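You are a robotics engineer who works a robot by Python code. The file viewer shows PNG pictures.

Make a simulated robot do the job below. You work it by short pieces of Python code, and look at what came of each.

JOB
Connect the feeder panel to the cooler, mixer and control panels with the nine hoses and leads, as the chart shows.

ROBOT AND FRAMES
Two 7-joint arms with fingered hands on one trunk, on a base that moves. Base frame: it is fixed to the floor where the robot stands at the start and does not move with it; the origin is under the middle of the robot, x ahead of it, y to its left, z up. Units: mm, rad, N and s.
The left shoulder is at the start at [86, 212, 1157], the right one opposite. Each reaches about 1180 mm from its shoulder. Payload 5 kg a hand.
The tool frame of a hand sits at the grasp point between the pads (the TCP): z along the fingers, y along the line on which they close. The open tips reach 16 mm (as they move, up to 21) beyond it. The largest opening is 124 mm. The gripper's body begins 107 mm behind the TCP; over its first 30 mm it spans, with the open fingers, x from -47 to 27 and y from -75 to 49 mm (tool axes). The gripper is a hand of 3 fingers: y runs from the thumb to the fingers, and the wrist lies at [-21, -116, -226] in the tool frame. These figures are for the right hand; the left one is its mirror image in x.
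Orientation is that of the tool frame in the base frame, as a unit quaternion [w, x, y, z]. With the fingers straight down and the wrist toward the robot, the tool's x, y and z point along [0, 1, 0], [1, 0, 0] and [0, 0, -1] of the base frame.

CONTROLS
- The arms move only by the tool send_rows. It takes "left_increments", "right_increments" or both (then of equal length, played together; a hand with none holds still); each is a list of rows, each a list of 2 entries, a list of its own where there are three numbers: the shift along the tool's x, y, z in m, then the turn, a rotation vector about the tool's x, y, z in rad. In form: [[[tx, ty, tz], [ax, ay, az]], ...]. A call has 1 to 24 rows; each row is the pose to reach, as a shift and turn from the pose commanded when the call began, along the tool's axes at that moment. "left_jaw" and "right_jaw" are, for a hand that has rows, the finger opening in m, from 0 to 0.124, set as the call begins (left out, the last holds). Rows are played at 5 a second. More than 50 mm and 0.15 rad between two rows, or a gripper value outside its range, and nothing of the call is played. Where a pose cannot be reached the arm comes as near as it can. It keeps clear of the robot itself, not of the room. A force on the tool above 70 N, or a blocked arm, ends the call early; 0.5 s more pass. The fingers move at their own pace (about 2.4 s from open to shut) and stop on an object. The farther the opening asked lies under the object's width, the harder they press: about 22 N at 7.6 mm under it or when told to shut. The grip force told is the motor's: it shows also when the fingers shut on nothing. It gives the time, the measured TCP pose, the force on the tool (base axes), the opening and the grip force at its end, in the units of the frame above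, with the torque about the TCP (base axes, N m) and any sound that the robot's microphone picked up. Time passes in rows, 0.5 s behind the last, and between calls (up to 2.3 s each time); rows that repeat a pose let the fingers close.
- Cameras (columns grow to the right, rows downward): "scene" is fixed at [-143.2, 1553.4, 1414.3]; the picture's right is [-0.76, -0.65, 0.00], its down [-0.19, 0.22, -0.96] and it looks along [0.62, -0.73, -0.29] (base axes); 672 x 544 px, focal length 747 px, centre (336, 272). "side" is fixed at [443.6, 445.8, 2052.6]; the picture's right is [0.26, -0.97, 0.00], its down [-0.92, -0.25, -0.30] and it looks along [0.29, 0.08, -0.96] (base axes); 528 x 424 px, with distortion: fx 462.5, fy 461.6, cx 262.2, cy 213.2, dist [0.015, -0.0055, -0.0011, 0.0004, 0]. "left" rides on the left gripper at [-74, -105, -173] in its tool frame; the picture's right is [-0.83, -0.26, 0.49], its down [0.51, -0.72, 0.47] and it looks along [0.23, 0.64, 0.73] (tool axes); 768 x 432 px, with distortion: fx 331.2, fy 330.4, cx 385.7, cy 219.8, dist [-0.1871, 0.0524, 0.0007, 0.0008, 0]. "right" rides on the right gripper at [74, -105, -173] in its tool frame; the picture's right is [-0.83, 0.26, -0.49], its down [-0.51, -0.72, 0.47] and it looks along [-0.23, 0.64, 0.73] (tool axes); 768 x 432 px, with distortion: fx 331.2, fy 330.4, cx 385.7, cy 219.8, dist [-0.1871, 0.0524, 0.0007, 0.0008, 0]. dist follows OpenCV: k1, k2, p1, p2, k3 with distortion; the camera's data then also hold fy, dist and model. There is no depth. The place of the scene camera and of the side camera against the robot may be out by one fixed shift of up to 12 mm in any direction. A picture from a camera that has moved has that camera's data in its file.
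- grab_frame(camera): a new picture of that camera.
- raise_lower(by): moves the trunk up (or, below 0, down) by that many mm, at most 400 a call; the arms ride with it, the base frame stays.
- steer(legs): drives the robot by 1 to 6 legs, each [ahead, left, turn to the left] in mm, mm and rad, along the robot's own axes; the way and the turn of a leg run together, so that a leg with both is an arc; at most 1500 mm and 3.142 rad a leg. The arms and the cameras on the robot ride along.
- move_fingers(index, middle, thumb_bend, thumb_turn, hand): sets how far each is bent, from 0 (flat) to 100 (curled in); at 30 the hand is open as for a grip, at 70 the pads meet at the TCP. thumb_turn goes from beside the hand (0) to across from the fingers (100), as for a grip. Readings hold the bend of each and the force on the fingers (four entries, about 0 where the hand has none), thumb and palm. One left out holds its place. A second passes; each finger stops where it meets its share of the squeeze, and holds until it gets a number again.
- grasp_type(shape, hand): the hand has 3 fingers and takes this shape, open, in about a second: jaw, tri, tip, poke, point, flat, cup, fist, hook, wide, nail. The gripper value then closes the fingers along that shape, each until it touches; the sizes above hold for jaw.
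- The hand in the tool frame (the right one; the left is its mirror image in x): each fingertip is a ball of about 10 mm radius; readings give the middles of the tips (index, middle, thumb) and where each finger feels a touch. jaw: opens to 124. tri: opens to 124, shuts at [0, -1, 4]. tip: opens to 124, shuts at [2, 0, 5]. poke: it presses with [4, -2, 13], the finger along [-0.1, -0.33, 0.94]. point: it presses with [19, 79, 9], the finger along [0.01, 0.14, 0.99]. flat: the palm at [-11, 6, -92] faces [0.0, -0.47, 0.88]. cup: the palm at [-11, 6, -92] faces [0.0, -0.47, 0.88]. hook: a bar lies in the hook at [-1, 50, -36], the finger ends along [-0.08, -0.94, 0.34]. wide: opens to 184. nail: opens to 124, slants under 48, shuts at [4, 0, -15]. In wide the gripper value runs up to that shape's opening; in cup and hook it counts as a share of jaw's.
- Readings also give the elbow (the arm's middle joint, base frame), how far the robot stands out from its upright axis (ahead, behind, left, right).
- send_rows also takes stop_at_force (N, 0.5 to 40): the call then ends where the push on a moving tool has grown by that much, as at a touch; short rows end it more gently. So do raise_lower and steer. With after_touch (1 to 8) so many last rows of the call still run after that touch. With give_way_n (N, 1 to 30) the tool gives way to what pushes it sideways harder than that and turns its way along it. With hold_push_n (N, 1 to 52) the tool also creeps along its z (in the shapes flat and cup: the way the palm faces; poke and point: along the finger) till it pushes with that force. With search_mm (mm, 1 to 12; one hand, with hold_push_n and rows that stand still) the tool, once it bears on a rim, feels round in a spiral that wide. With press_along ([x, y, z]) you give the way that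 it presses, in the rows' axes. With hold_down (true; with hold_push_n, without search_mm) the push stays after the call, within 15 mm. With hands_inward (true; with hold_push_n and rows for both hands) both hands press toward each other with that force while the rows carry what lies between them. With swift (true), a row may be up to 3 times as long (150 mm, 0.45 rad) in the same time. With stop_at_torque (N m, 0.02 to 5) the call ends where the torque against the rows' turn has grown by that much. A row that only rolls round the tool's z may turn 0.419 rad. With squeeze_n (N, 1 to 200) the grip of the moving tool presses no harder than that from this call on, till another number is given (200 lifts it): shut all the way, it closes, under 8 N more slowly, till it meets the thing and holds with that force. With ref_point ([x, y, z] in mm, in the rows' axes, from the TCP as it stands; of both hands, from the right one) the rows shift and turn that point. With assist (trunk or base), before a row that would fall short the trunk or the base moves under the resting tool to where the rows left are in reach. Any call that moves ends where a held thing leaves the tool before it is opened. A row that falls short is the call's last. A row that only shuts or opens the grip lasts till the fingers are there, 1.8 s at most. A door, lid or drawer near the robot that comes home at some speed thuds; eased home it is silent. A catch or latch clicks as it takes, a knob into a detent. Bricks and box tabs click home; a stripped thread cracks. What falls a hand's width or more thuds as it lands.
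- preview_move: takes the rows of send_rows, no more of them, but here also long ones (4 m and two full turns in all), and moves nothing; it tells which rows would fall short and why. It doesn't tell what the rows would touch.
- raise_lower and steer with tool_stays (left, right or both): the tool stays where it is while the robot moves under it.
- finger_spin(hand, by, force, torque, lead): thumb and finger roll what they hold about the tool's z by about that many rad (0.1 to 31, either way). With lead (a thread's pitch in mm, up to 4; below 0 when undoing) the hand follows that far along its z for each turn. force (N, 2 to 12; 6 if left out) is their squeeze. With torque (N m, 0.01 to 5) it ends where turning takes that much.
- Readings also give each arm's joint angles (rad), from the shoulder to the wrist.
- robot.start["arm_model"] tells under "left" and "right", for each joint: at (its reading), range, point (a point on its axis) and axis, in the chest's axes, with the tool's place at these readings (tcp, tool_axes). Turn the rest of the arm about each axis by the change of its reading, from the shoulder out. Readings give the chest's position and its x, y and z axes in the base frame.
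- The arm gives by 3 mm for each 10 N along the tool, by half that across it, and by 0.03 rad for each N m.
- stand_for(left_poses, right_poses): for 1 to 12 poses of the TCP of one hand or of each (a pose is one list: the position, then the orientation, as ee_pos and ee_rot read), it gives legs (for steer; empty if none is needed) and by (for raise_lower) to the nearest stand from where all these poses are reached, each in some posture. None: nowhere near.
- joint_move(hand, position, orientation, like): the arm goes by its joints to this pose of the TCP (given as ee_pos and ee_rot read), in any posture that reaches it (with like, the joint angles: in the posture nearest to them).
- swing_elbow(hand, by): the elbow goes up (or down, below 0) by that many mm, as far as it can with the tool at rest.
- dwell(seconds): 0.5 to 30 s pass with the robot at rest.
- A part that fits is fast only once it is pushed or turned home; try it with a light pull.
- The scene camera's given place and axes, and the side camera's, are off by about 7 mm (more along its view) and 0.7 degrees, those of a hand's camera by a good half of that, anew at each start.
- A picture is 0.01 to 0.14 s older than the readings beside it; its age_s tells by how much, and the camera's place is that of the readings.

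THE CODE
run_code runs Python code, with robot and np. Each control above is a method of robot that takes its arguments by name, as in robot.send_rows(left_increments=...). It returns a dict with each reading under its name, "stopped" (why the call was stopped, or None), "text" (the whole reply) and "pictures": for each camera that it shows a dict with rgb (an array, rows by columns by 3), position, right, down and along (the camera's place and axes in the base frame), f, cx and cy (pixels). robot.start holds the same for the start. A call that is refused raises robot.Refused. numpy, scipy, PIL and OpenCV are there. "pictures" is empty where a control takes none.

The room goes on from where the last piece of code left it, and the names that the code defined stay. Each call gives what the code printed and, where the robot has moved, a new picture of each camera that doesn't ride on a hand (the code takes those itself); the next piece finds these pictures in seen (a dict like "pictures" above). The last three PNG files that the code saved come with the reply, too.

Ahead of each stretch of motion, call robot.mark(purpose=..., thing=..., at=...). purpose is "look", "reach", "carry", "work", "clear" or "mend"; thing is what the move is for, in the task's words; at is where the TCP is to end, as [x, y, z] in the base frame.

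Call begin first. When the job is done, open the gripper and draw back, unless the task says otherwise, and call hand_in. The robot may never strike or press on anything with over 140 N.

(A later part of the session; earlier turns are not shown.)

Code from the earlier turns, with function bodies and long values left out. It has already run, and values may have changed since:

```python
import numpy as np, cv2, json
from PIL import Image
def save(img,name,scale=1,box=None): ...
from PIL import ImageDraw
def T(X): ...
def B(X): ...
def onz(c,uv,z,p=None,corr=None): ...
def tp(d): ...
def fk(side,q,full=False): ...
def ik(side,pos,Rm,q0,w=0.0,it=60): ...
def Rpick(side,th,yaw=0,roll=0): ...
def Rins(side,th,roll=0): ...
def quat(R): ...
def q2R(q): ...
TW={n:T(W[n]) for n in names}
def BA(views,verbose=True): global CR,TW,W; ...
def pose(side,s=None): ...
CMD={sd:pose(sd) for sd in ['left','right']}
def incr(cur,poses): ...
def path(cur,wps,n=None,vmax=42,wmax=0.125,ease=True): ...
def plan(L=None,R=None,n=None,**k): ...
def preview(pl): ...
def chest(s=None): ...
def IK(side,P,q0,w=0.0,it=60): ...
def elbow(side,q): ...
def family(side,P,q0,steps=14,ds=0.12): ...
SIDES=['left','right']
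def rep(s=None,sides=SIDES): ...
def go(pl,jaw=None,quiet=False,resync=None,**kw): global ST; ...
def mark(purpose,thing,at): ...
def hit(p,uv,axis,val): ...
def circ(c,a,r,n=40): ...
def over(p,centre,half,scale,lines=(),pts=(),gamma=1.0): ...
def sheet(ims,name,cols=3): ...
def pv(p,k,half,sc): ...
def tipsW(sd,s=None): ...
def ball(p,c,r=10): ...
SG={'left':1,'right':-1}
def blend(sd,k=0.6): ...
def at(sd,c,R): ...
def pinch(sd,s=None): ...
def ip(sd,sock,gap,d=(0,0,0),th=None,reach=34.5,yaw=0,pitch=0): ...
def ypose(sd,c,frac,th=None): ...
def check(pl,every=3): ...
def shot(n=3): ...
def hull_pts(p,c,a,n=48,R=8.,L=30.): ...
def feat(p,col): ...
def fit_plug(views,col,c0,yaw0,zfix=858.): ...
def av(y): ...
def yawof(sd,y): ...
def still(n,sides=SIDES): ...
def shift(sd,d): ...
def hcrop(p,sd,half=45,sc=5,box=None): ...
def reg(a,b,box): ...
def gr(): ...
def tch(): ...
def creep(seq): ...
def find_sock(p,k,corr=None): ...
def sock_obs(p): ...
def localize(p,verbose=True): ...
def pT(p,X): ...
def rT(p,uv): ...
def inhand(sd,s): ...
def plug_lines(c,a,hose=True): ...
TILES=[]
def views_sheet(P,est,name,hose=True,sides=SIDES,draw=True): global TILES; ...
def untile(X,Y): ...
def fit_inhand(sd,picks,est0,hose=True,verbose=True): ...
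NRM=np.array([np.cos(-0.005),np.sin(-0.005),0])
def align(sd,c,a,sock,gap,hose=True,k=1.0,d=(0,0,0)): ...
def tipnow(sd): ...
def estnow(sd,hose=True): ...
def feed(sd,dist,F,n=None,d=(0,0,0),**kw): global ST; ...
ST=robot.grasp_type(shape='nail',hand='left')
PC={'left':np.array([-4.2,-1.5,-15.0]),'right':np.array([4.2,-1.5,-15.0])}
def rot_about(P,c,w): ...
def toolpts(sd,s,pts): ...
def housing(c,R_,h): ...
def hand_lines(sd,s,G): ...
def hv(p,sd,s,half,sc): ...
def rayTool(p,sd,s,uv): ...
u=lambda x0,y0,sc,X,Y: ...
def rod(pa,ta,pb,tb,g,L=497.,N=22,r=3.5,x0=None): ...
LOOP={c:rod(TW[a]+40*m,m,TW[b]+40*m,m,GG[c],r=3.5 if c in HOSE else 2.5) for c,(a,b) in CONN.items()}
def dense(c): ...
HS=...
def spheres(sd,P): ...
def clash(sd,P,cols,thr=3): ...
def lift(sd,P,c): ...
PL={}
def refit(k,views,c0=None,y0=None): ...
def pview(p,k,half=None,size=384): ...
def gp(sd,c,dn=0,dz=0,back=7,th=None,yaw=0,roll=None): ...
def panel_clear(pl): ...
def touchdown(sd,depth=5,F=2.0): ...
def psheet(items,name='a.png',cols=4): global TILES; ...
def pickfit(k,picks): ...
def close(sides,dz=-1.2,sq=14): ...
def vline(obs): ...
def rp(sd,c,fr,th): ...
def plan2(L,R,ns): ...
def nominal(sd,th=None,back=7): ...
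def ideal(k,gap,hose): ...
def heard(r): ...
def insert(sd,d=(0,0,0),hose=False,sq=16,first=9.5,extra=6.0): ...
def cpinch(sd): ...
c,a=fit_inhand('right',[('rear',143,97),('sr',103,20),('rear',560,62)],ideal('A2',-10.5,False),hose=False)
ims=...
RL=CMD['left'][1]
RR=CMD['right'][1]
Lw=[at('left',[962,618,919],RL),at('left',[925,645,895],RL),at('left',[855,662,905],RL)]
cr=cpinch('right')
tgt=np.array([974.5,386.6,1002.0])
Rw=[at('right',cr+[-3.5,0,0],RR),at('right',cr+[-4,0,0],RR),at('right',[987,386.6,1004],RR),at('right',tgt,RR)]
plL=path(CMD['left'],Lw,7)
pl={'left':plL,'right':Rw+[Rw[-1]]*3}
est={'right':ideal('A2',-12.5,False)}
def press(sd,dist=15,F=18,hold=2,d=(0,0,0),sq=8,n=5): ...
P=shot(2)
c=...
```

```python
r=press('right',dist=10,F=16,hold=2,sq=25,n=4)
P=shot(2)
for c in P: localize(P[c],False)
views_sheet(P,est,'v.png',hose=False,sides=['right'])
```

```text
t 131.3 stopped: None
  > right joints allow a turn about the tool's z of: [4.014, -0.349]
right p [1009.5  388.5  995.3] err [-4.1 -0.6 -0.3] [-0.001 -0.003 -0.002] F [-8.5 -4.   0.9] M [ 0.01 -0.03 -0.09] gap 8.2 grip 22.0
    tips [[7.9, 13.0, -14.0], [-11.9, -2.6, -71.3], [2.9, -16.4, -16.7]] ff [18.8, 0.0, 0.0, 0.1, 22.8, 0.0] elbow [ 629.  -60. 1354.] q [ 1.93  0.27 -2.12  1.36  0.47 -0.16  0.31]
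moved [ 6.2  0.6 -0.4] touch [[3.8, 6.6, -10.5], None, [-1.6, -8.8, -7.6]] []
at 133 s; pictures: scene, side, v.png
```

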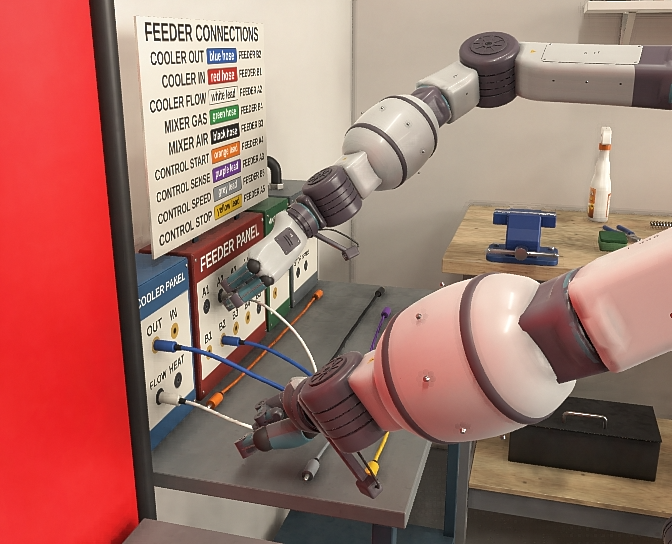

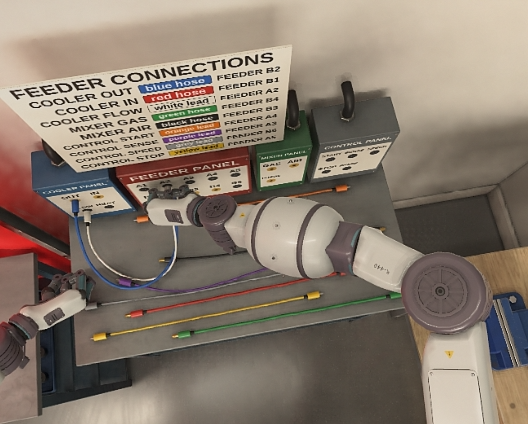

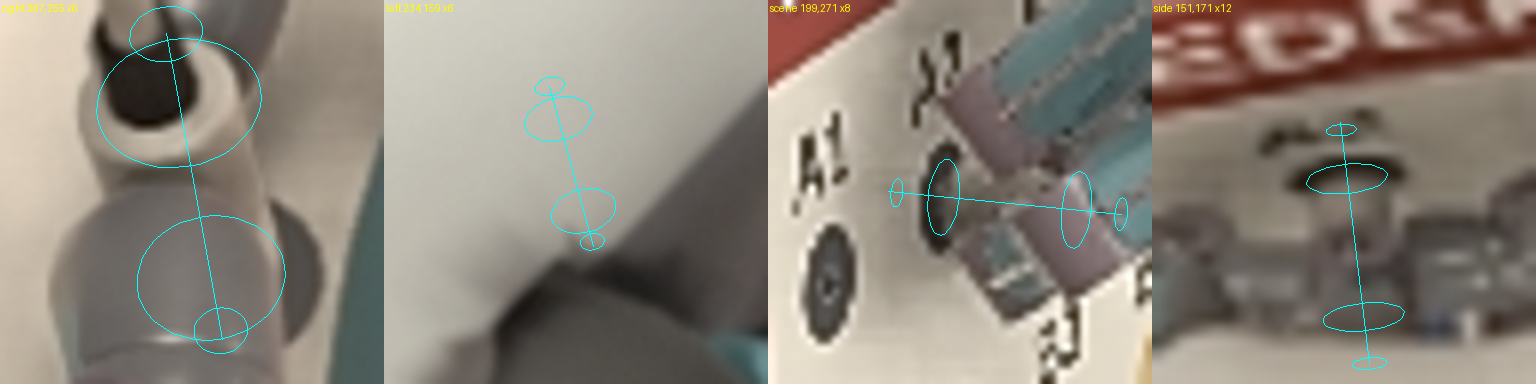

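```python
RR=CMD['right'][1]; cr=cpinch('right'); print(cr)
tgt=np.array([968.5,386.8,1002.3])
Rw=[at('right',cr+[-3.5,0,0],RR),at('right',[985,386.8,1002.3],RR),at('right',tgt,RR)]
r=go({'right':Rw},jaw=15,squeeze_n=14)
r=go(still(2,['right']),jaw=0,squeeze_n=14); tch()
if ST['right_finger_gap']<3:
    r=feed('right',19,18,n=6); print(heard(r))
P=shot(2)
for c in P: localize(P[c],False)
views_sheet(P,est,'v.png',hose=False,sides=['right'])
```

```text
[ 999.5    386.475 1002.   ]
t 136.6 stopped: None
  > right joints allow a turn about the tool's z of: [4.014, -0.349]
right p [984.1 389.3 995.1] err [ 1.6 -0.1 -0.8] [-0.002 -0.004 -0.   ] F [-0.2  0.1 -0.2] M [-0.02 -0.01 -0.01] gap 14.9 grip 0.0
    tips [[6.1, 18.3, -13.6], [-11.6, -5.2, -61.4], [3.6, -19.5, -17.5]] ff [0.1, 0.0, 0.0, 0.0, 0.1, 0.1] elbow [ 627.  -76. 1350.] q [ 1.92  0.31 -2.08  1.45  0.44 -0.23  0.3 ]
t 138.4 stopped: None
  > right joints allow a turn about the tool's z of: [4.014, -0.349]
right p [983.2 389.2 996.4] err [ 0.6 -0.2  0.5] [-0.002 -0.003 -0.   ] F [-0.2 -0.4  0.2] M [ 0.03 -0.01 -0.03] gap 0.2 grip 13.8
    tips [[6.1, 6.4, -14.2], [-11.8, -3.5, -63.0], [2.3, -10.6, -15.8]] ff [0.0, 0.1, 0.0, 0.0, 0.0, 0.1] elbow [ 627.  -76. 1350.] q [ 1.92  0.31 -2.08  1.45  0.44 -0.23  0.3 ]
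touch None None
t 140.4 stopped: stopped in row 6 (right hand): the force on the tool changed by as much as was asked; the commanded pose now lies on the row's line, as far along as the tool got
  > right joints allow a turn about the tool's z of: [4.014, -0.349]
  > heard: snap
  > stopped in row 6 (right hand): the force on the tool changed by as much as was asked; the commanded pose now lies on the row's line, as far along as the tool got
right p [988.6 391.4 994.5] err [-13.    2.1  -1.4] [-0.     0.     0.003] F [-6.6 -1.4  0.5] M [ 0.01 -0.04 -0.05] gap 0.2 grip 14.2
    tips [[6.1, 6.5, -14.8], [-11.4, -2.8, -71.0], [2.5, -11.2, -17.1]] ff [0.0, 0.0, 0.0, 0.0, 0.0, 0.0] elbow [ 627.  -72. 1351.] q [ 1.92  0.3  -2.08  1.43  0.45 -0.22  0.3 ]
moved [ 5.4  2.2 -1.9] touch None
['heard: snap']
at 143 s; pictures: scene, side, v.png
```

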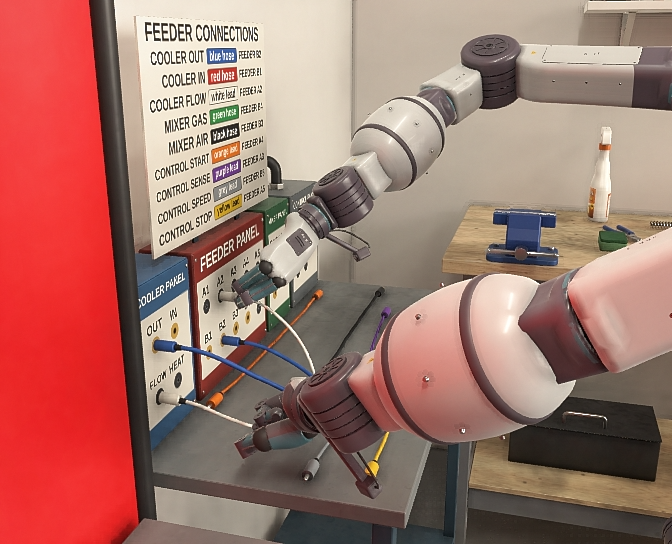

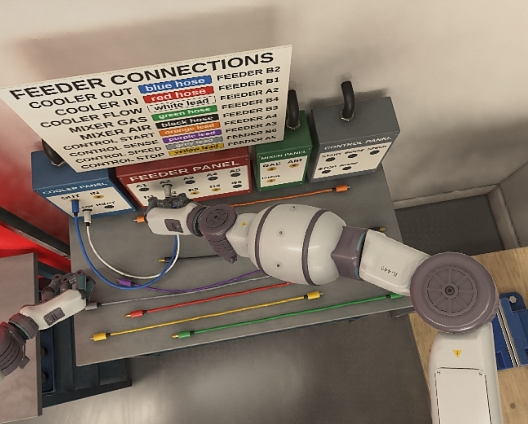

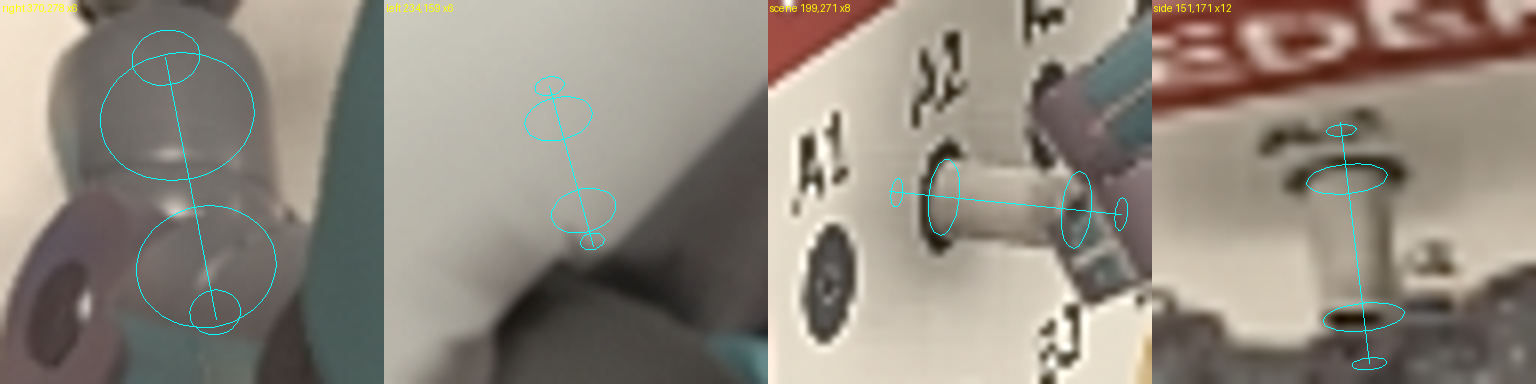

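```python
DONE=['blue','white']
print(HS)
def Ri(sd,th,roll): return Rins(sd,np.radians(th),np.radians(roll))
def ipose(sd,sock,tipn,th,roll,dz=2.5):
    R=Ri(sd,th,roll); t=np.radians(th); dn=R@np.array([-SG[sd]*np.sin(t),0,np.cos(t)])
    return at(sd,TW[sock]-NRM*tipn-dn*dz,R)
def worst(sd,sock,th,roll,cols,ns=(25,40,50)):
    w={}
    for tn in ns:
        for c,v in clash(sd,ipose(sd,sock,tn,th,roll),cols).items():
            if c not in w or v[0]>w[c][0]: w[c]=v
    return w
for sd,sock,cols in (('right','B1',['blue','white','red']),('left','IN',['blue','white'])):
    for th in (35,44,52):
        for roll in (0,-12,-24,-36,-48):
            print(sd,sock,th,roll,worst(sd,sock,th,roll,[c for c in cols if c!='red']))
```

```text
[('itip', 5, 18, -14, 8.5), ('iDIP', 5, 38, -21, 11), ('iPIP', 7, 55, -46, 12), ('iprox', 13, 46, -70, 12), ('iMCP', 18, 37, -96, 12), ('mtip', -13, -4, -62, 9), ('mDIP', -14, 5, -38, 11), ('mPIP', -15, 39, -35, 12), ('mprox', -16, 40, -63, 11), ('mMCP', -16, 42, -92, 12), ('ttip', 3, -21, -16, 10), ('tIP', 0.5, -46, -21, 12.5), ('tprox', -1, -49, -41, 11), ('tMCP', -2, -51, -60, 15), ('tmeta', 5, -43, -90, 21), ('tbase', 12, -33, -120, 18), ('palm', -19, 15, -108, 16), ('palm', -19, -15, -122, 18), ('palm', -19, -45, -138, 20), ('palm', -19, -65, -152, 22), ('palm', 10, 15, -108, 16), ('palm', 10, -15, -122, 18), ('palm', 10, -45, -138, 20), ('palm', 10, -65, -152, 22), ('flange', -12, -78, -172, 38), ('wrist', -21, -116, -226, 62), ('brk', 30, -90, -180, 10), ('brk', 52, -98, -178, 10), ('cam', 78, -112, -182, 18)]
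right B1 35 0 {'blue': (5, 'tIP', 22), 'white': (9, 'tmeta', 92)}
right B1 35 -12 {}
right B1 35 -24 {}
right B1 35 -36 {}
right B1 35 -48 {}
right B1 44 0 {'blue': (5, 'tIP', 22), 'white': (10, 'tmeta', 104)}
right B1 44 -12 {}
right B1 44 -24 {}
right B1 44 -36 {}
right B1 44 -48 {}
right B1 52 0 {'blue': (5, 'tIP', 22), 'white': (10, 'tmeta', 112)}
right B1 52 -12 {'white': (-1, 'tmeta', 100)}
right B1 52 -24 {}
right B1 52 -36 {}
right B1 52 -48 {}
left IN 35 0 {'blue': (5, 'tIP', 21)}
left IN 35 -12 {}
left IN 35 -24 {}
left IN 35 -36 {}
left IN 35 -48 {}
left IN 44 0 {'blue': (5, 'tIP', 21)}
left IN 44 -12 {}
left IN 44 -24 {}
left IN 44 -36 {}
left IN 44 -48 {}
left IN 52 0 {'blue': (5, 'tIP', 21)}
left IN 52 -12 {}
left IN 52 -24 {}
left IN 52 -36 {}
left IN 52 -48 {}
at 143 s; pictures: none, as the robot has not moved
```

```python
P=shot(3)
for c in P: localize(P[c],False)
def loopview(p,cols,box,sc,name,extra=()):
    img=(255*(p['rgb']/255.)**0.8).astype(np.uint8)
    im=Image.fromarray(img).crop(box).resize(((box[2]-box[0])*sc,(box[3]-box[1])*sc),Image.BICUBIC); d=ImageDraw.Draw(im)
    for X in [LOOP[c] for c in cols]+list(extra):
        for q in (pT(p,np.array(X,float))+0.5-box[:2])*sc: d.ellipse([q[0]-2,q[1]-2,q[0]+2,q[1]+2],fill=(0,255,255))
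    im.save(name)
loopview(P['side'],DONE,(50,170,270,360),5,'a.png')
loopview(P['scene'],DONE,(140,260,440,510),4,'b.png')
save(P['left']['rgb'],'c.png',1.6)
for k in ('redL','redR'): refit(k,[P['side']])
for sd,k in (('left','redL'),('right','redR')): print(clash(sd,gp(sd,PL[k][0]),DONE))
```

```text
redL [744.7 524.9 858. ] 91.2
redR [747.1 -27.6 858. ] -97.1
{'blue': (2, 'iPIP', 209)}
{}
at 147 s; pictures: a.png, b.png, c.png
```

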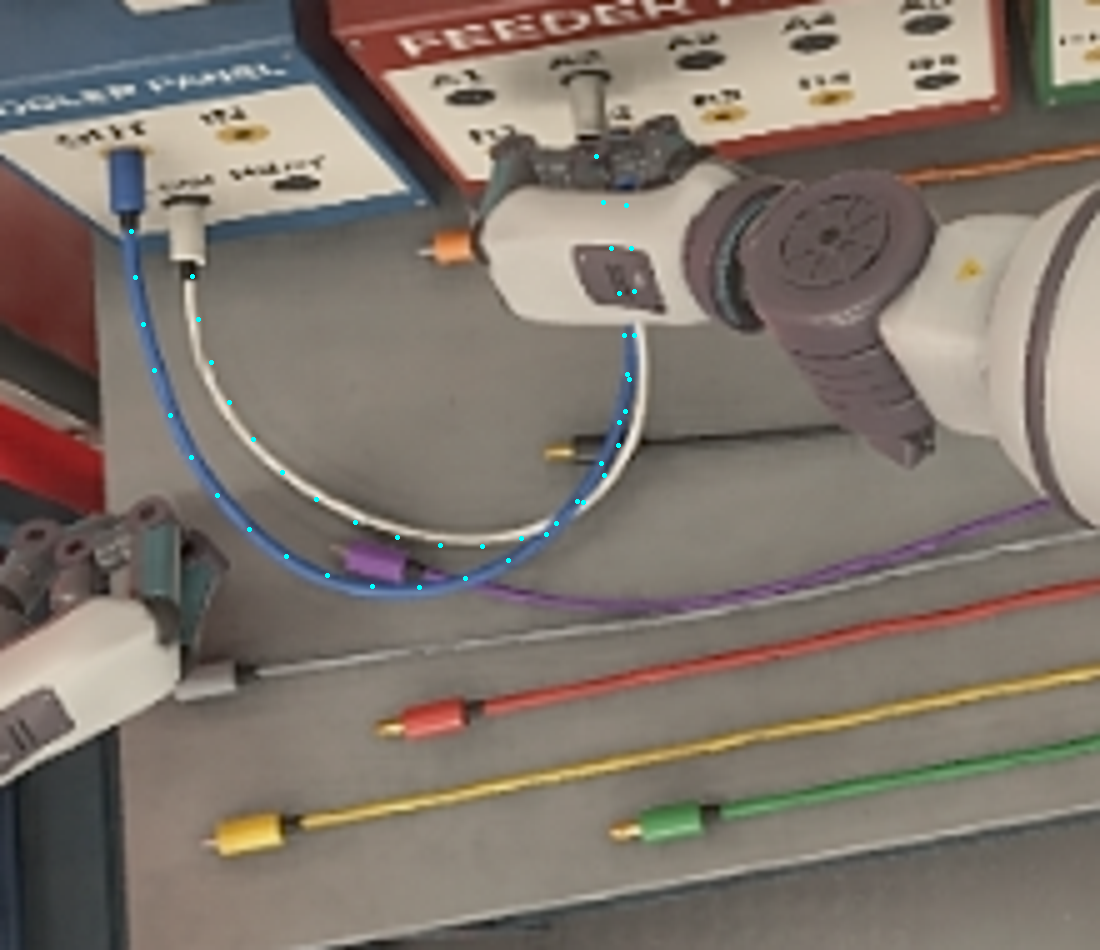

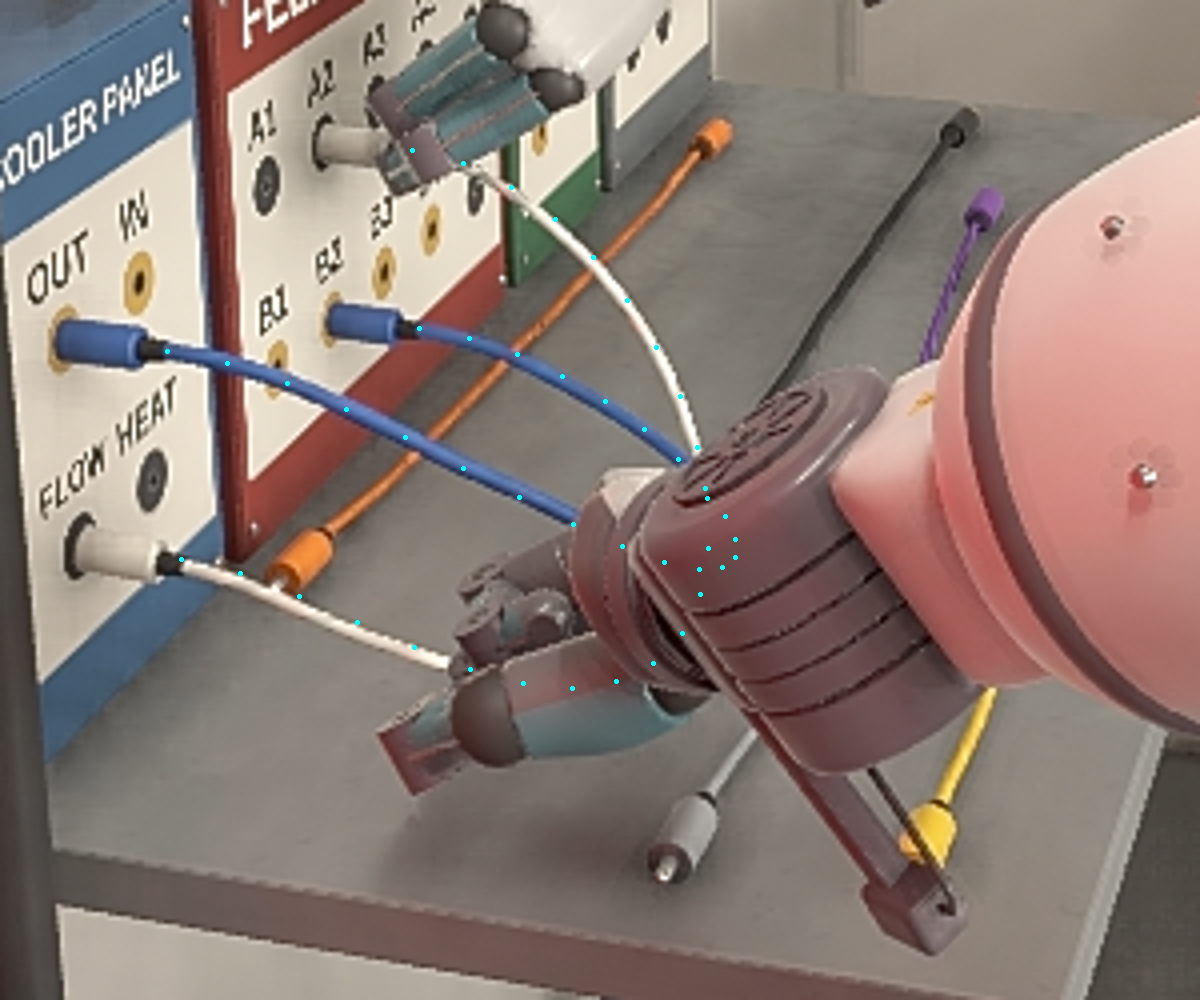

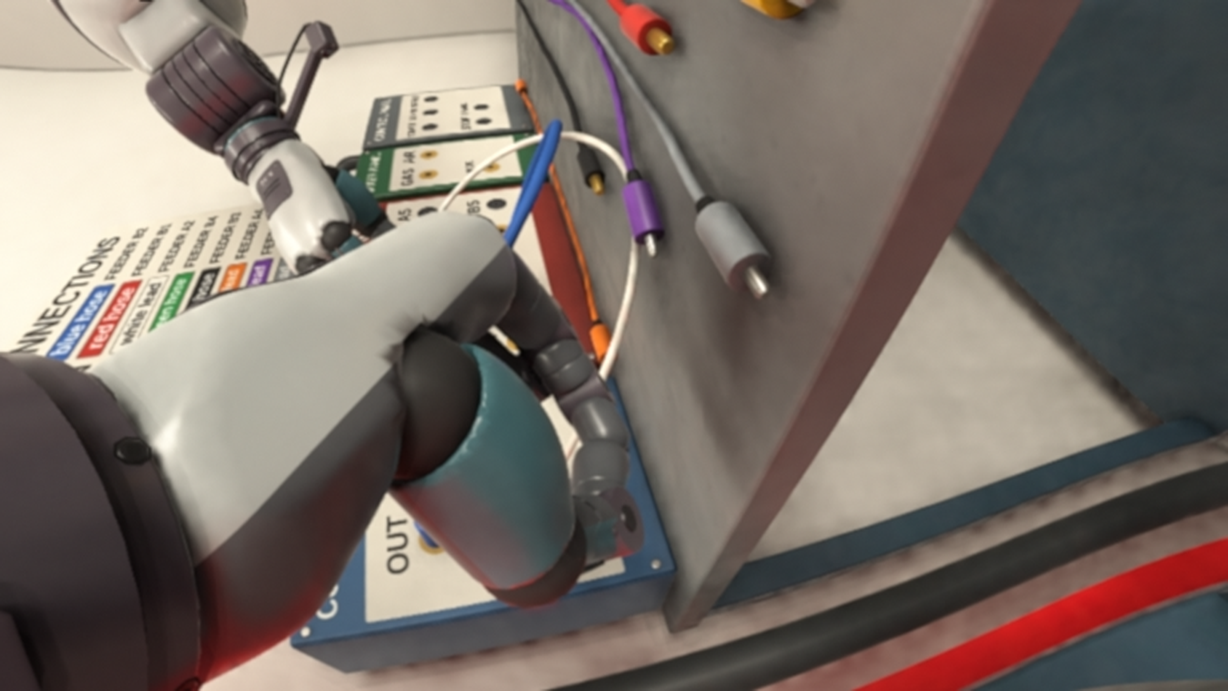

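```python
PL.pop('redR'); 
for c in ['black','green','grey','purple','orange','yellow']: print(c,LOOP[c][1::4].round().tolist())
print('--- between cases')
for sd,sock,cols in (('left','B4',['black','grey','purple']),('left','A4',['purple','yellow']),('left','A3',['white','orange']),('right','SENSE',['orange','grey']),('left','B3',['blue','white','green'])):
    for th in (30,40,52):
        print(sd,sock,th,{roll:worst(sd,sock,th,roll,cols,ns=(26,34,42,50)) for roll in (-4,-8,-12,-16)})
print('--- picks')
pos={'greyR':(779.5,91),'greyL':(783,637),'purpleR':(810,2),'blackR':(852,-120)}
for k,cs in (('greyL',['blue','white','red']),('greyR',['black','green']),('purpleR',['black','green','grey'])):
    sd='left' if k[-1]=='L' else 'right'
    for th in (30,40,52,58): print(k,th,clash(sd,gp(sd,pos[k],th=np.radians(th)),cs))
```

```text
black [[955.0, 330.0, 920.0], [873.0, 302.0, 901.0], [820.0, 231.0, 892.0], [821.0, 147.0, 919.0], [873.0, 92.0, 966.0], [954.0, 74.0, 1000.0]]
green [[955.0, 276.0, 920.0], [870.0, 270.0, 891.0], [801.0, 218.0, 878.0], [803.0, 143.0, 919.0], [869.0, 120.0, 972.0], [954.0, 128.0, 1000.0]]
grey [[955.0, 216.0, 920.0], [891.0, 161.0, 894.0], [865.0, 76.0, 882.0], [867.0, -12.0, 903.0], [892.0, -83.0, 951.0], [953.0, -127.0, 998.0]]
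purple [[955.0, 326.0, 999.0], [903.0, 261.0, 971.0], [888.0, 174.0, 951.0], [887.0, 84.0, 951.0], [902.0, -3.0, 971.0], [953.0, -69.0, 999.0]]
orange [[955.0, 274.0, 998.0], [886.0, 242.0, 953.0], [850.0, 173.0, 909.0], [850.0, 85.0, 909.0], [884.0, 16.0, 953.0], [953.0, -16.0, 998.0]]
yellow [[955.0, 219.0, 998.0], [883.0, 209.0, 946.0], [840.0, 165.0, 882.0], [836.0, 83.0, 852.0], [878.0, 11.0, 880.0], [953.0, -17.0, 919.0]]
--- between cases
left B4 30 {-4: {'black': (3, 'tIP', 22), 'grey': (1, 'iDIP', 23), 'purple': (20, 'tmeta', 81)}, -8: {'black': (0, 'tIP', 22), 'grey': (1, 'iDIP', 23), 'purple': (19, 'tmeta', 87)}, -12: {'grey': (2, 'iDIP', 23), 'purple': (16, 'tmeta', 90)}, -16: {'grey': (1, 'iPIP', 46), 'purple': (12, 'tmeta', 90)}}
left B4 40 {-4: {'black': (2, 'tIP', 22), 'grey': (1, 'iDIP', 23), 'purple': (15, 'tmeta', 84)}, -8: {'black': (-1, 'tIP', 22), 'grey': (1, 'iDIP', 23), 'purple': (19, 'tmeta', 90)}, -12: {'grey': (1, 'iPIP', 46), 'purple': (22, 'tmeta', 90)}, -16: {'grey': (5, 'iPIP', 51), 'purple': (19, 'tmeta', 94)}}
left B4 52 {-4: {'black': (2, 'tIP', 22), 'grey': (0, 'iDIP', 23), 'purple': (11, 'palm', 115)}, -8: {'black': (-1, 'tIP', 22), 'grey': (2, 'iPIP', 51), 'purple': (12, 'palm', 116)}, -12: {'grey': (6, 'iPIP', 51), 'purple': (13, 'tmeta', 94)}, -16: {'grey': (9, 'iPIP', 51), 'purple': (16, 'tmeta', 94)}}
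left A4 30 {-4: {'purple': (3, 'tIP', 22), 'yellow': (1, 'iDIP', 23)}, -8: {'purple': (0, 'tIP', 22), 'yellow': (1, 'iDIP', 23)}, -12: {'yellow': (1, 'iDIP', 23)}, -16: {'yellow': (1, 'iPIP', 41)}}
left A4 40 {-4: {'purple': (2, 'tIP', 22), 'yellow': (0, 'iDIP', 23)}, -8: {'purple': (0, 'tIP', 22), 'yellow': (1, 'iDIP', 23)}, -12: {'yellow': (1, 'iDIP', 23)}, -16: {'yellow': (4, 'iPIP', 46)}}
left A4 52 {-4: {'purple': (2, 'tIP', 22), 'yellow': (0, 'iDIP', 23)}, -8: {'purple': (-1, 'tIP', 22), 'yellow': (1, 'iPIP', 51)}, -12: {'yellow': (5, 'iPIP', 51)}, -16: {'yellow': (8, 'iPIP', 51)}}
left A3 30 {-4: {'white': (3, 'tIP', 22), 'orange': (1, 'iDIP', 22)}, -8: {'white': (0, 'tIP', 22), 'orange': (1, 'iDIP', 22)}, -12: {'orange': (2, 'iDIP', 22)}, -16: {'orange': (1, 'iPIP', 40)}}
left A3 40 {-4: {'white': (2, 'tIP', 22), 'orange': (1, 'iDIP', 22)}, -8: {'white': (-1, 'tIP', 22), 'orange': (1, 'iDIP', 22)}, -12: {'orange': (1, 'iDIP', 22)}, -16: {'orange': (4, 'iPIP', 45)}}
left A3 52 {-4: {'white': (2, 'tIP', 22), 'orange': (0, 'iDIP', 22)}, -8: {'white': (-1, 'tIP', 22), 'orange': (1, 'iPIP', 50)}, -12: {'orange': (5, 'iPIP', 50)}, -16: {'orange': (9, 'iPIP', 50)}}
right SENSE 30 {-4: {'orange': (1, 'iDIP', 24), 'grey': (2, 'tIP', 24)}, -8: {'orange': (1, 'iDIP', 24), 'grey': (0, 'tIP', 24)}, -12: {'orange': (1, 'iDIP', 24)}, -16: {'orange': (1, 'iPIP', 47)}}
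right SENSE 40 {-4: {'orange': (0, 'iDIP', 24), 'grey': (2, 'tIP', 24)}, -8: {'orange': (1, 'iDIP', 24), 'grey': (-1, 'tIP', 24)}, -12: {'orange': (1, 'iDIP', 24)}, -16: {'orange': (4, 'iPIP', 47)}}
right SENSE 52 {-4: {'orange': (0, 'iDIP', 24), 'grey': (2, 'tIP', 24)}, -8: {'orange': (1, 'iPIP', 52), 'grey': (-1, 'tIP', 24)}, -12: {'orange': (5, 'iPIP', 52)}, -16: {'orange': (8, 'iPIP', 52)}}
left B3 30 {-4: {'blue': (3, 'tIP', 22), 'white': (4, 'tmeta', 64), 'green': (1, 'iDIP', 22)}, -8: {'blue': (0, 'tIP', 22), 'white': (-1, 'tmeta', 64), 'green': (1, 'iDIP', 22)}, -12: {'green': (1, 'iDIP', 22)}, -16: {'green': (2, 'iPIP', 40)}}
left B3 40 {-4: {'blue': (2, 'tIP', 22), 'white': (5, 'tmeta', 92), 'green': (0, 'iDIP', 22)}, -8: {'blue': (-1, 'tIP', 22), 'white': (0, 'tmeta', 78), 'green': (1, 'iDIP', 22)}, -12: {'green': (2, 'iPIP', 45)}, -16: {'green': (5, 'iPIP', 45)}}
left B3 52 {-4: {'blue': (2, 'tIP', 22), 'white': (4, 'tmeta', 104), 'green': (0, 'iDIP', 22)}, -8: {'blue': (-1, 'tIP', 22), 'white': (1, 'tmeta', 100), 'green': (3, 'iPIP', 50)}, -12: {'green': (6, 'iPIP', 50), 'white': (-3, 'tmeta', 96)}, -16: {'green': (10, 'iPIP', 50)}}
--- picks
greyL 30 {'blue': (6, 'iMCP', 191), 'red': (0, 'palm', 206)}
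greyL 40 {'blue': (6, 'iMCP', 199), 'red': (11, 'palm', 215)}
greyL 52 {'blue': (5, 'palm', 204), 'red': (14, 'palm', 222)}
greyL 58 {'blue': (6, 'palm', 208), 'red': (12, 'palm', 215)}
greyR 30 {'black': (8, 'iMCP', 197), 'green': (6, 'mMCP', 195)}
greyR 40 {'black': (13, 'iMCP', 200), 'green': (11, 'mMCP', 198)}
greyR 52 {'black': (11, 'mMCP', 196), 'green': (3, 'palm', 225)}
greyR 58 {'black': (12, 'mMCP', 197), 'green': (6, 'palm', 226)}
purpleR 30 {'grey': (11, 'iPIP', 154)}
purpleR 40 {'grey': (9, 'iPIP', 154)}
purpleR 52 {'grey': (6, 'iprox', 153)}
purpleR 58 {'grey': (7, 'iprox', 153)}
at 147 s; pictures: none, as the robot has not moved
```

```python
PL['redR']=(np.array([756,-21,858.]),-np.pi/2)
def hov(sd,k,dn=0,dz=40,**kw): return gp(sd,PL[k][0],dn=dn,dz=dz,yaw=yawof(sd,PL[k][1]),**kw)
Lw=[ypose('left',[820,650,935],0.85),ypose('left',[755,580,945],0.35),hov('left','redL',dn=-12,dz=42)]
Rw=[shift('right',[-25,0,20]),ypose('right',[880,290,1040],0.8),ypose('right',[790,90,980],0.3),hov('right','redR',dn=-4,dz=42)]
pl=plan(Lw,Rw); check(pl); panel_clear(pl); print(preview(pl)[:300])
```

```text
rows 19 min hand-hand 195 {'left': ([444.0, 767.0, 1114.0], [1.19, 0.77, -1.44, 2.02, 0.02, -1.93, 0.79]), 'right': ([526.0, -257.0, 1223.0], [1.58, 0.73, -1.9, 1.98, 0.31, -1.87, 1.1])}
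{'left': {'panel': 159.0, 'table': 43.3, 'post': 99}, 'right': {'panel': 43.7, 'table': 43.3, 'post': 294}}
every row is in reach
left fingertips at the last pose, as now bent (base frame): [[461.0, 779.0, 900.0], [466.0, 747.0, 949.0], [449.0, 773.0, 905.0]]
right fingertips at the last pose, as now bent (base frame): [[702.0, 306.0, 901.0], [678.0, 332.0, 950.0], [685.0, 299.0, 904.0]]
at 150 s; pictures: scene, side
```

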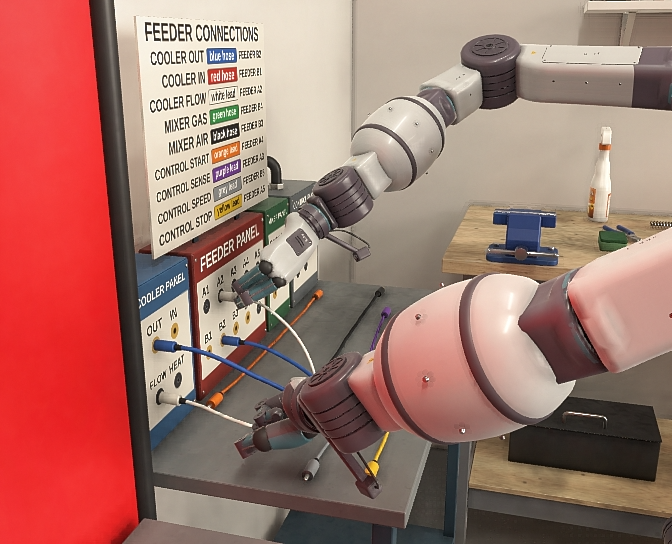

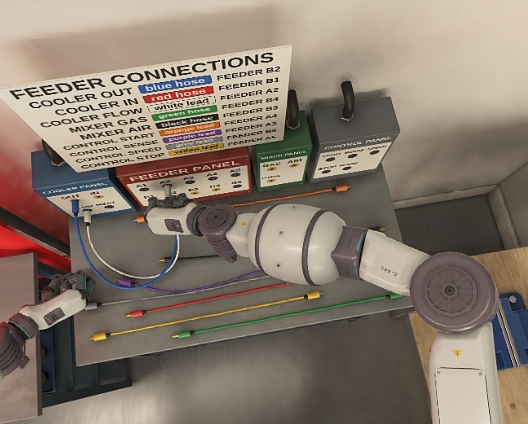

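```python
mark('reach','red hose',Rw[-1][0])
r=go(pl,jaw=25)
P=shot(3)
for c in P: localize(P[c],False)
for sd,k in (('left','redL'),('right','redR')): refit(k,[P[sd]])
psheet([(P['left'],'redL'),(P['side'],'redL'),(P['right'],'redR'),(P['side'],'redR')])
sheet([Image.fromarray(P['left']['rgb']),Image.fromarray(P['right']['rgb'])],'b.png',2)
```

```text
t 155.0 stopped: None
  > left joints allow a turn about the tool's z of: [3.84, -0.175]
  > right joints allow a turn about the tool's z of: [0.873, -3.84]
left p [737.6 532.6 896. ] err [ 3.4  0.6 -0.8] [0.    0.001 0.002] F [0.7 0.3 0.4] M [0.02 0.   0.03] gap 24.8 grip 0.1
    tips [[-4.2, 23.1, -15.0], [11.5, -4.2, -56.6], [-3.2, -23.4, -15.4]] ff [0.0, 0.0, 0.0, 0.0, 0.0, 0.1] elbow [ 451.  768. 1124.] q [ 1.23  0.77 -1.48  2.    0.05 -1.92  0.82]
right p [757.4 -28.4 897.1] err [3.8 0.  0.3] [ 0.001 -0.005  0.002] F [ 0.6 -0.6  0.1] M [-0.02 -0.    0.  ] gap 24.4 grip 0.0
    tips [[5.1, 22.2, -14.8], [-12.0, -5.2, -56.1], [2.7, -23.2, -16.0]] ff [0.1, 0.0, 0.1, 0.1, 0.0, 0.0] elbow [ 529. -254. 1227.] q [ 1.59  0.72 -1.92  1.97  0.31 -1.86  1.11]
redL [743.4 523.2 858. ] 89.7
redR [755.7 -20.7 858. ] -87.9
at 155 s; pictures: scene, side, a.png, b.png
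```

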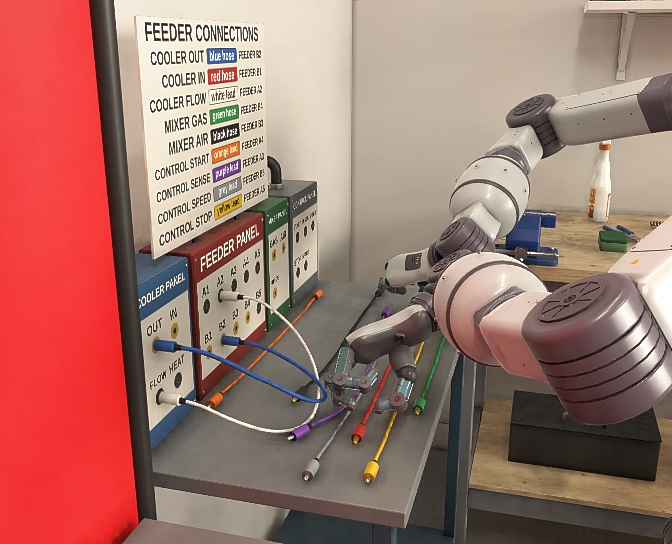

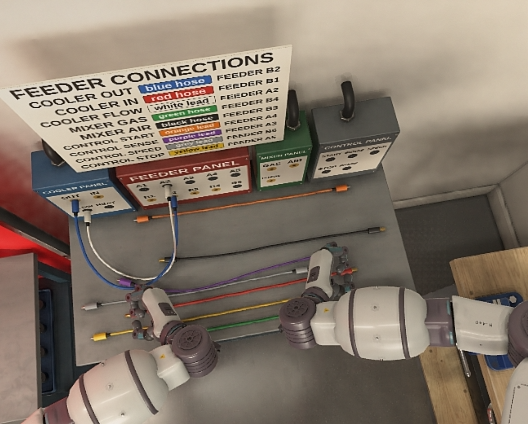

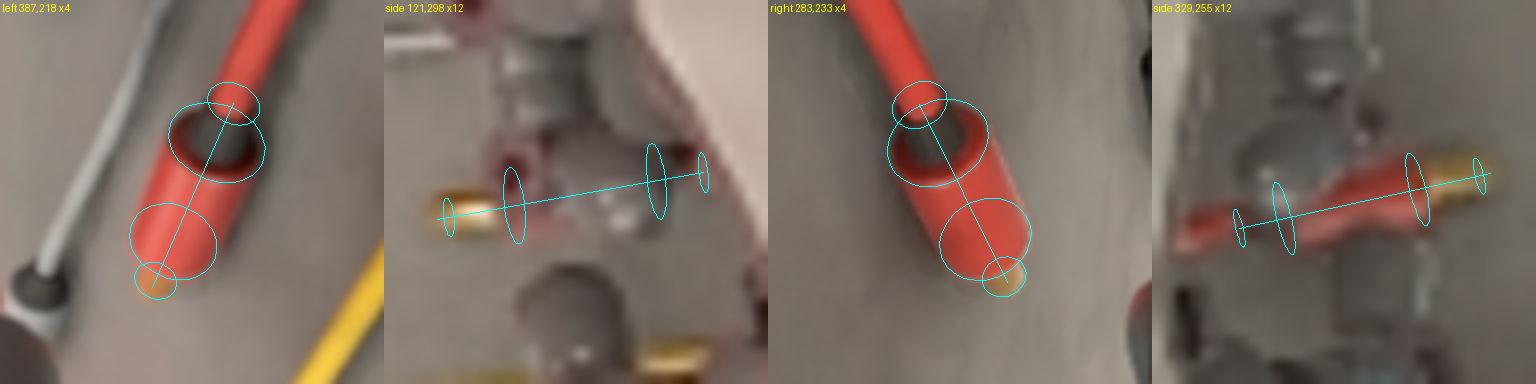

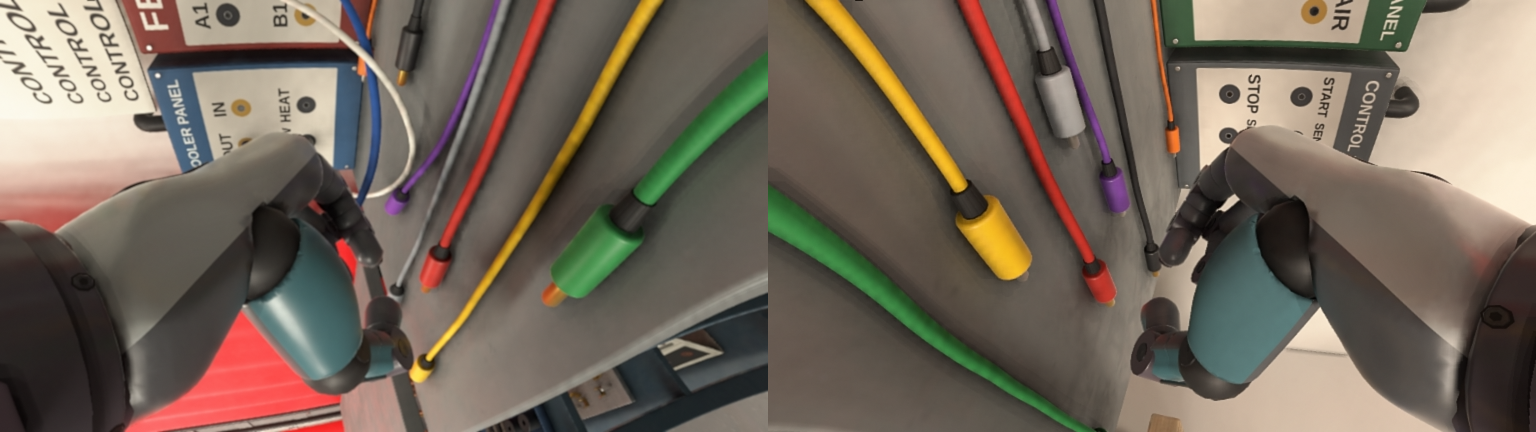

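```python
for sd in SIDES: blend(sd,0.75)
Lw=[hov('left','redL',dn=-4,dz=14),hov('left','redL',dz=0)]
Rw=[hov('right','redR',dn=-4,dz=14),hov('right','redR',dn=-1,dz=0)]
pl=plan(Lw,Rw,n=4)
mark('reach','red hose',Rw[-1][0])
r=go(pl); tch()
print([pinch(sd).round(1) for sd in SIDES])
P=shot(2)
sheet([hcrop(P[sd],sd,70,5) for sd in SIDES],'b.png',2)
```

```text
t 156.2 stopped: None
  > left joints allow a turn about the tool's z of: [3.84, -0.349]
  > right joints allow a turn about the tool's z of: [0.349, -3.84]
left p [746.4 530.  855.1] err [ 1.4 -0.7  0.3] [-0.001  0.001 -0.001] F [ 0.5 -0.1  0.6] M [-0.02 -0.05  0.03] gap 24.7 grip 0.0
    tips [[-4.2, 23.1, -15.0], [11.5, -4.2, -56.6], [-3.2, -23.4, -15.4]] ff [0.0, 0.0, 0.0, 0.0, 0.1, 0.0] elbow [ 450.  758. 1114.] q [ 1.2   0.75 -1.52  1.93  0.01 -1.85  0.84]
right p [759.3 -28.5 855. ] err [ 2.7 -0.4  0.2] [-0.003  0.002 -0.001] F [0.4 0.6 0.1] M [ 0.01 -0.02 -0.02] gap 24.4 grip 0.0
    tips [[5.1, 22.2, -14.8], [-12.0, -5.2, -56.1], [2.7, -23.2, -16.0]] ff [0.0, 0.0, 0.0, 0.1, 0.1, 0.1] elbow [ 528. -249. 1209.] q [ 1.56  0.7  -1.96  1.92  0.26 -1.8   1.12]
touch None None
[array([744.7, 515.6, 861. ]), array([757.2, -14.1, 860.9])]
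at 156 s; pictures: scene, side, b.png
```

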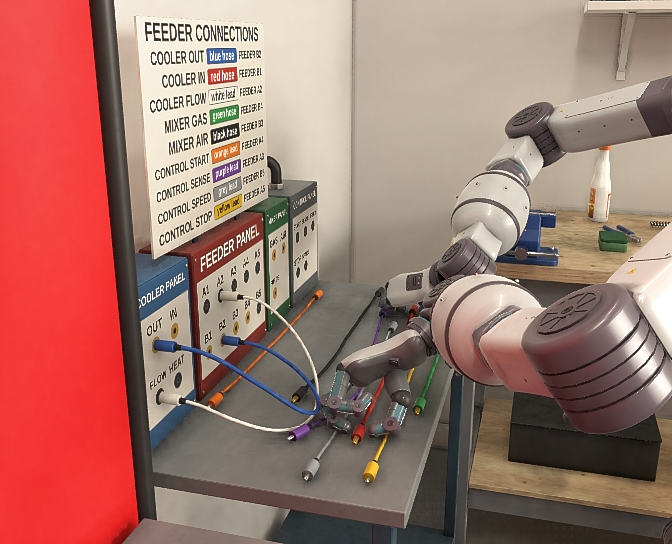

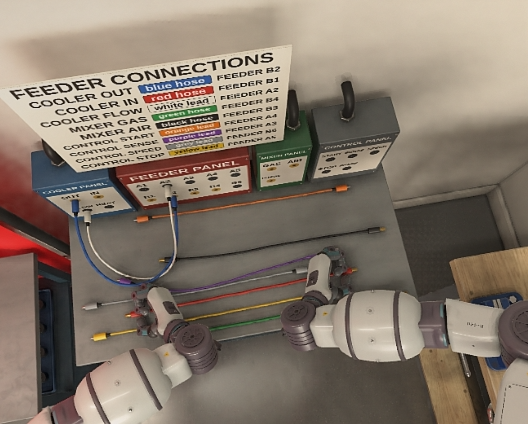

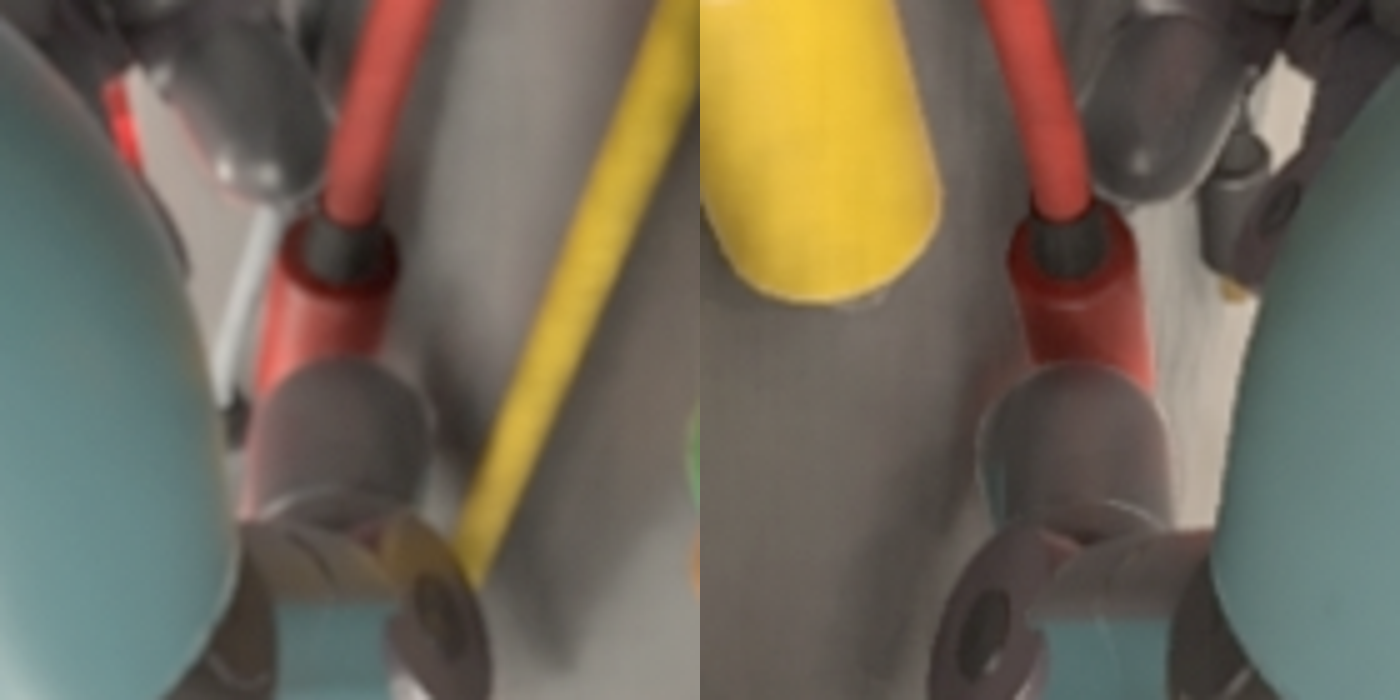

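```python
for sd in SIDES: blend(sd,0.4)
close(SIDES)
P=shot(2)
sheet([hcrop(P[sd],sd,70,5) for sd in SIDES],'b.png',2)
print([pinch(sd).round(1) for sd in SIDES])
```

```text
t 157.6 stopped: None
  > left joints allow a turn about the tool's z of: [3.84, -0.349]
  > right joints allow a turn about the tool's z of: [0.349, -3.84]
left p [746.4 529.7 855.4] err [ 0.8 -0.6  1.7] [-0.003 -0.004  0.   ] F [2.  1.6 4.7] M [-0.07 -0.08  0.03] gap 10.3 grip 14.3
    tips [[-5.5, 14.0, -13.8], [12.1, -3.8, -58.8], [-2.9, -15.3, -16.5]] ff [7.7, 0.1, 0.1, 0.0, 4.6, 0.0] elbow [ 449.  759. 1115.] q [ 1.2   0.75 -1.52  1.93  0.01 -1.84  0.85]
right p [759.7 -28.4 854.8] err [ 2.  -0.2  1.1] [-0.001 -0.004 -0.001] F [ 2.8 -1.8  6.1] M [ 0.05 -0.03  0.  ] gap 11.5 grip 14.8
    tips [[4.5, 14.9, -14.3], [-12.6, -3.6, -58.1], [2.6, -15.9, -16.7]] ff [9.8, 0.1, 0.0, 0.0, 3.5, 0.0] elbow [ 527. -246. 1210.] q [ 1.55  0.7  -1.95  1.92  0.26 -1.8   1.13]
touch [[-6.3, 7.9, -11.1], None, [-4.0, -7.7, -14.8]] [[8.6, 8.1, -9.0], None, [4.4, -6.7, -14.8]]
[array([744.7, 515.3, 861.3]), array([757.6, -14.1, 860.7])]
at 158 s; pictures: scene, side, b.png
```

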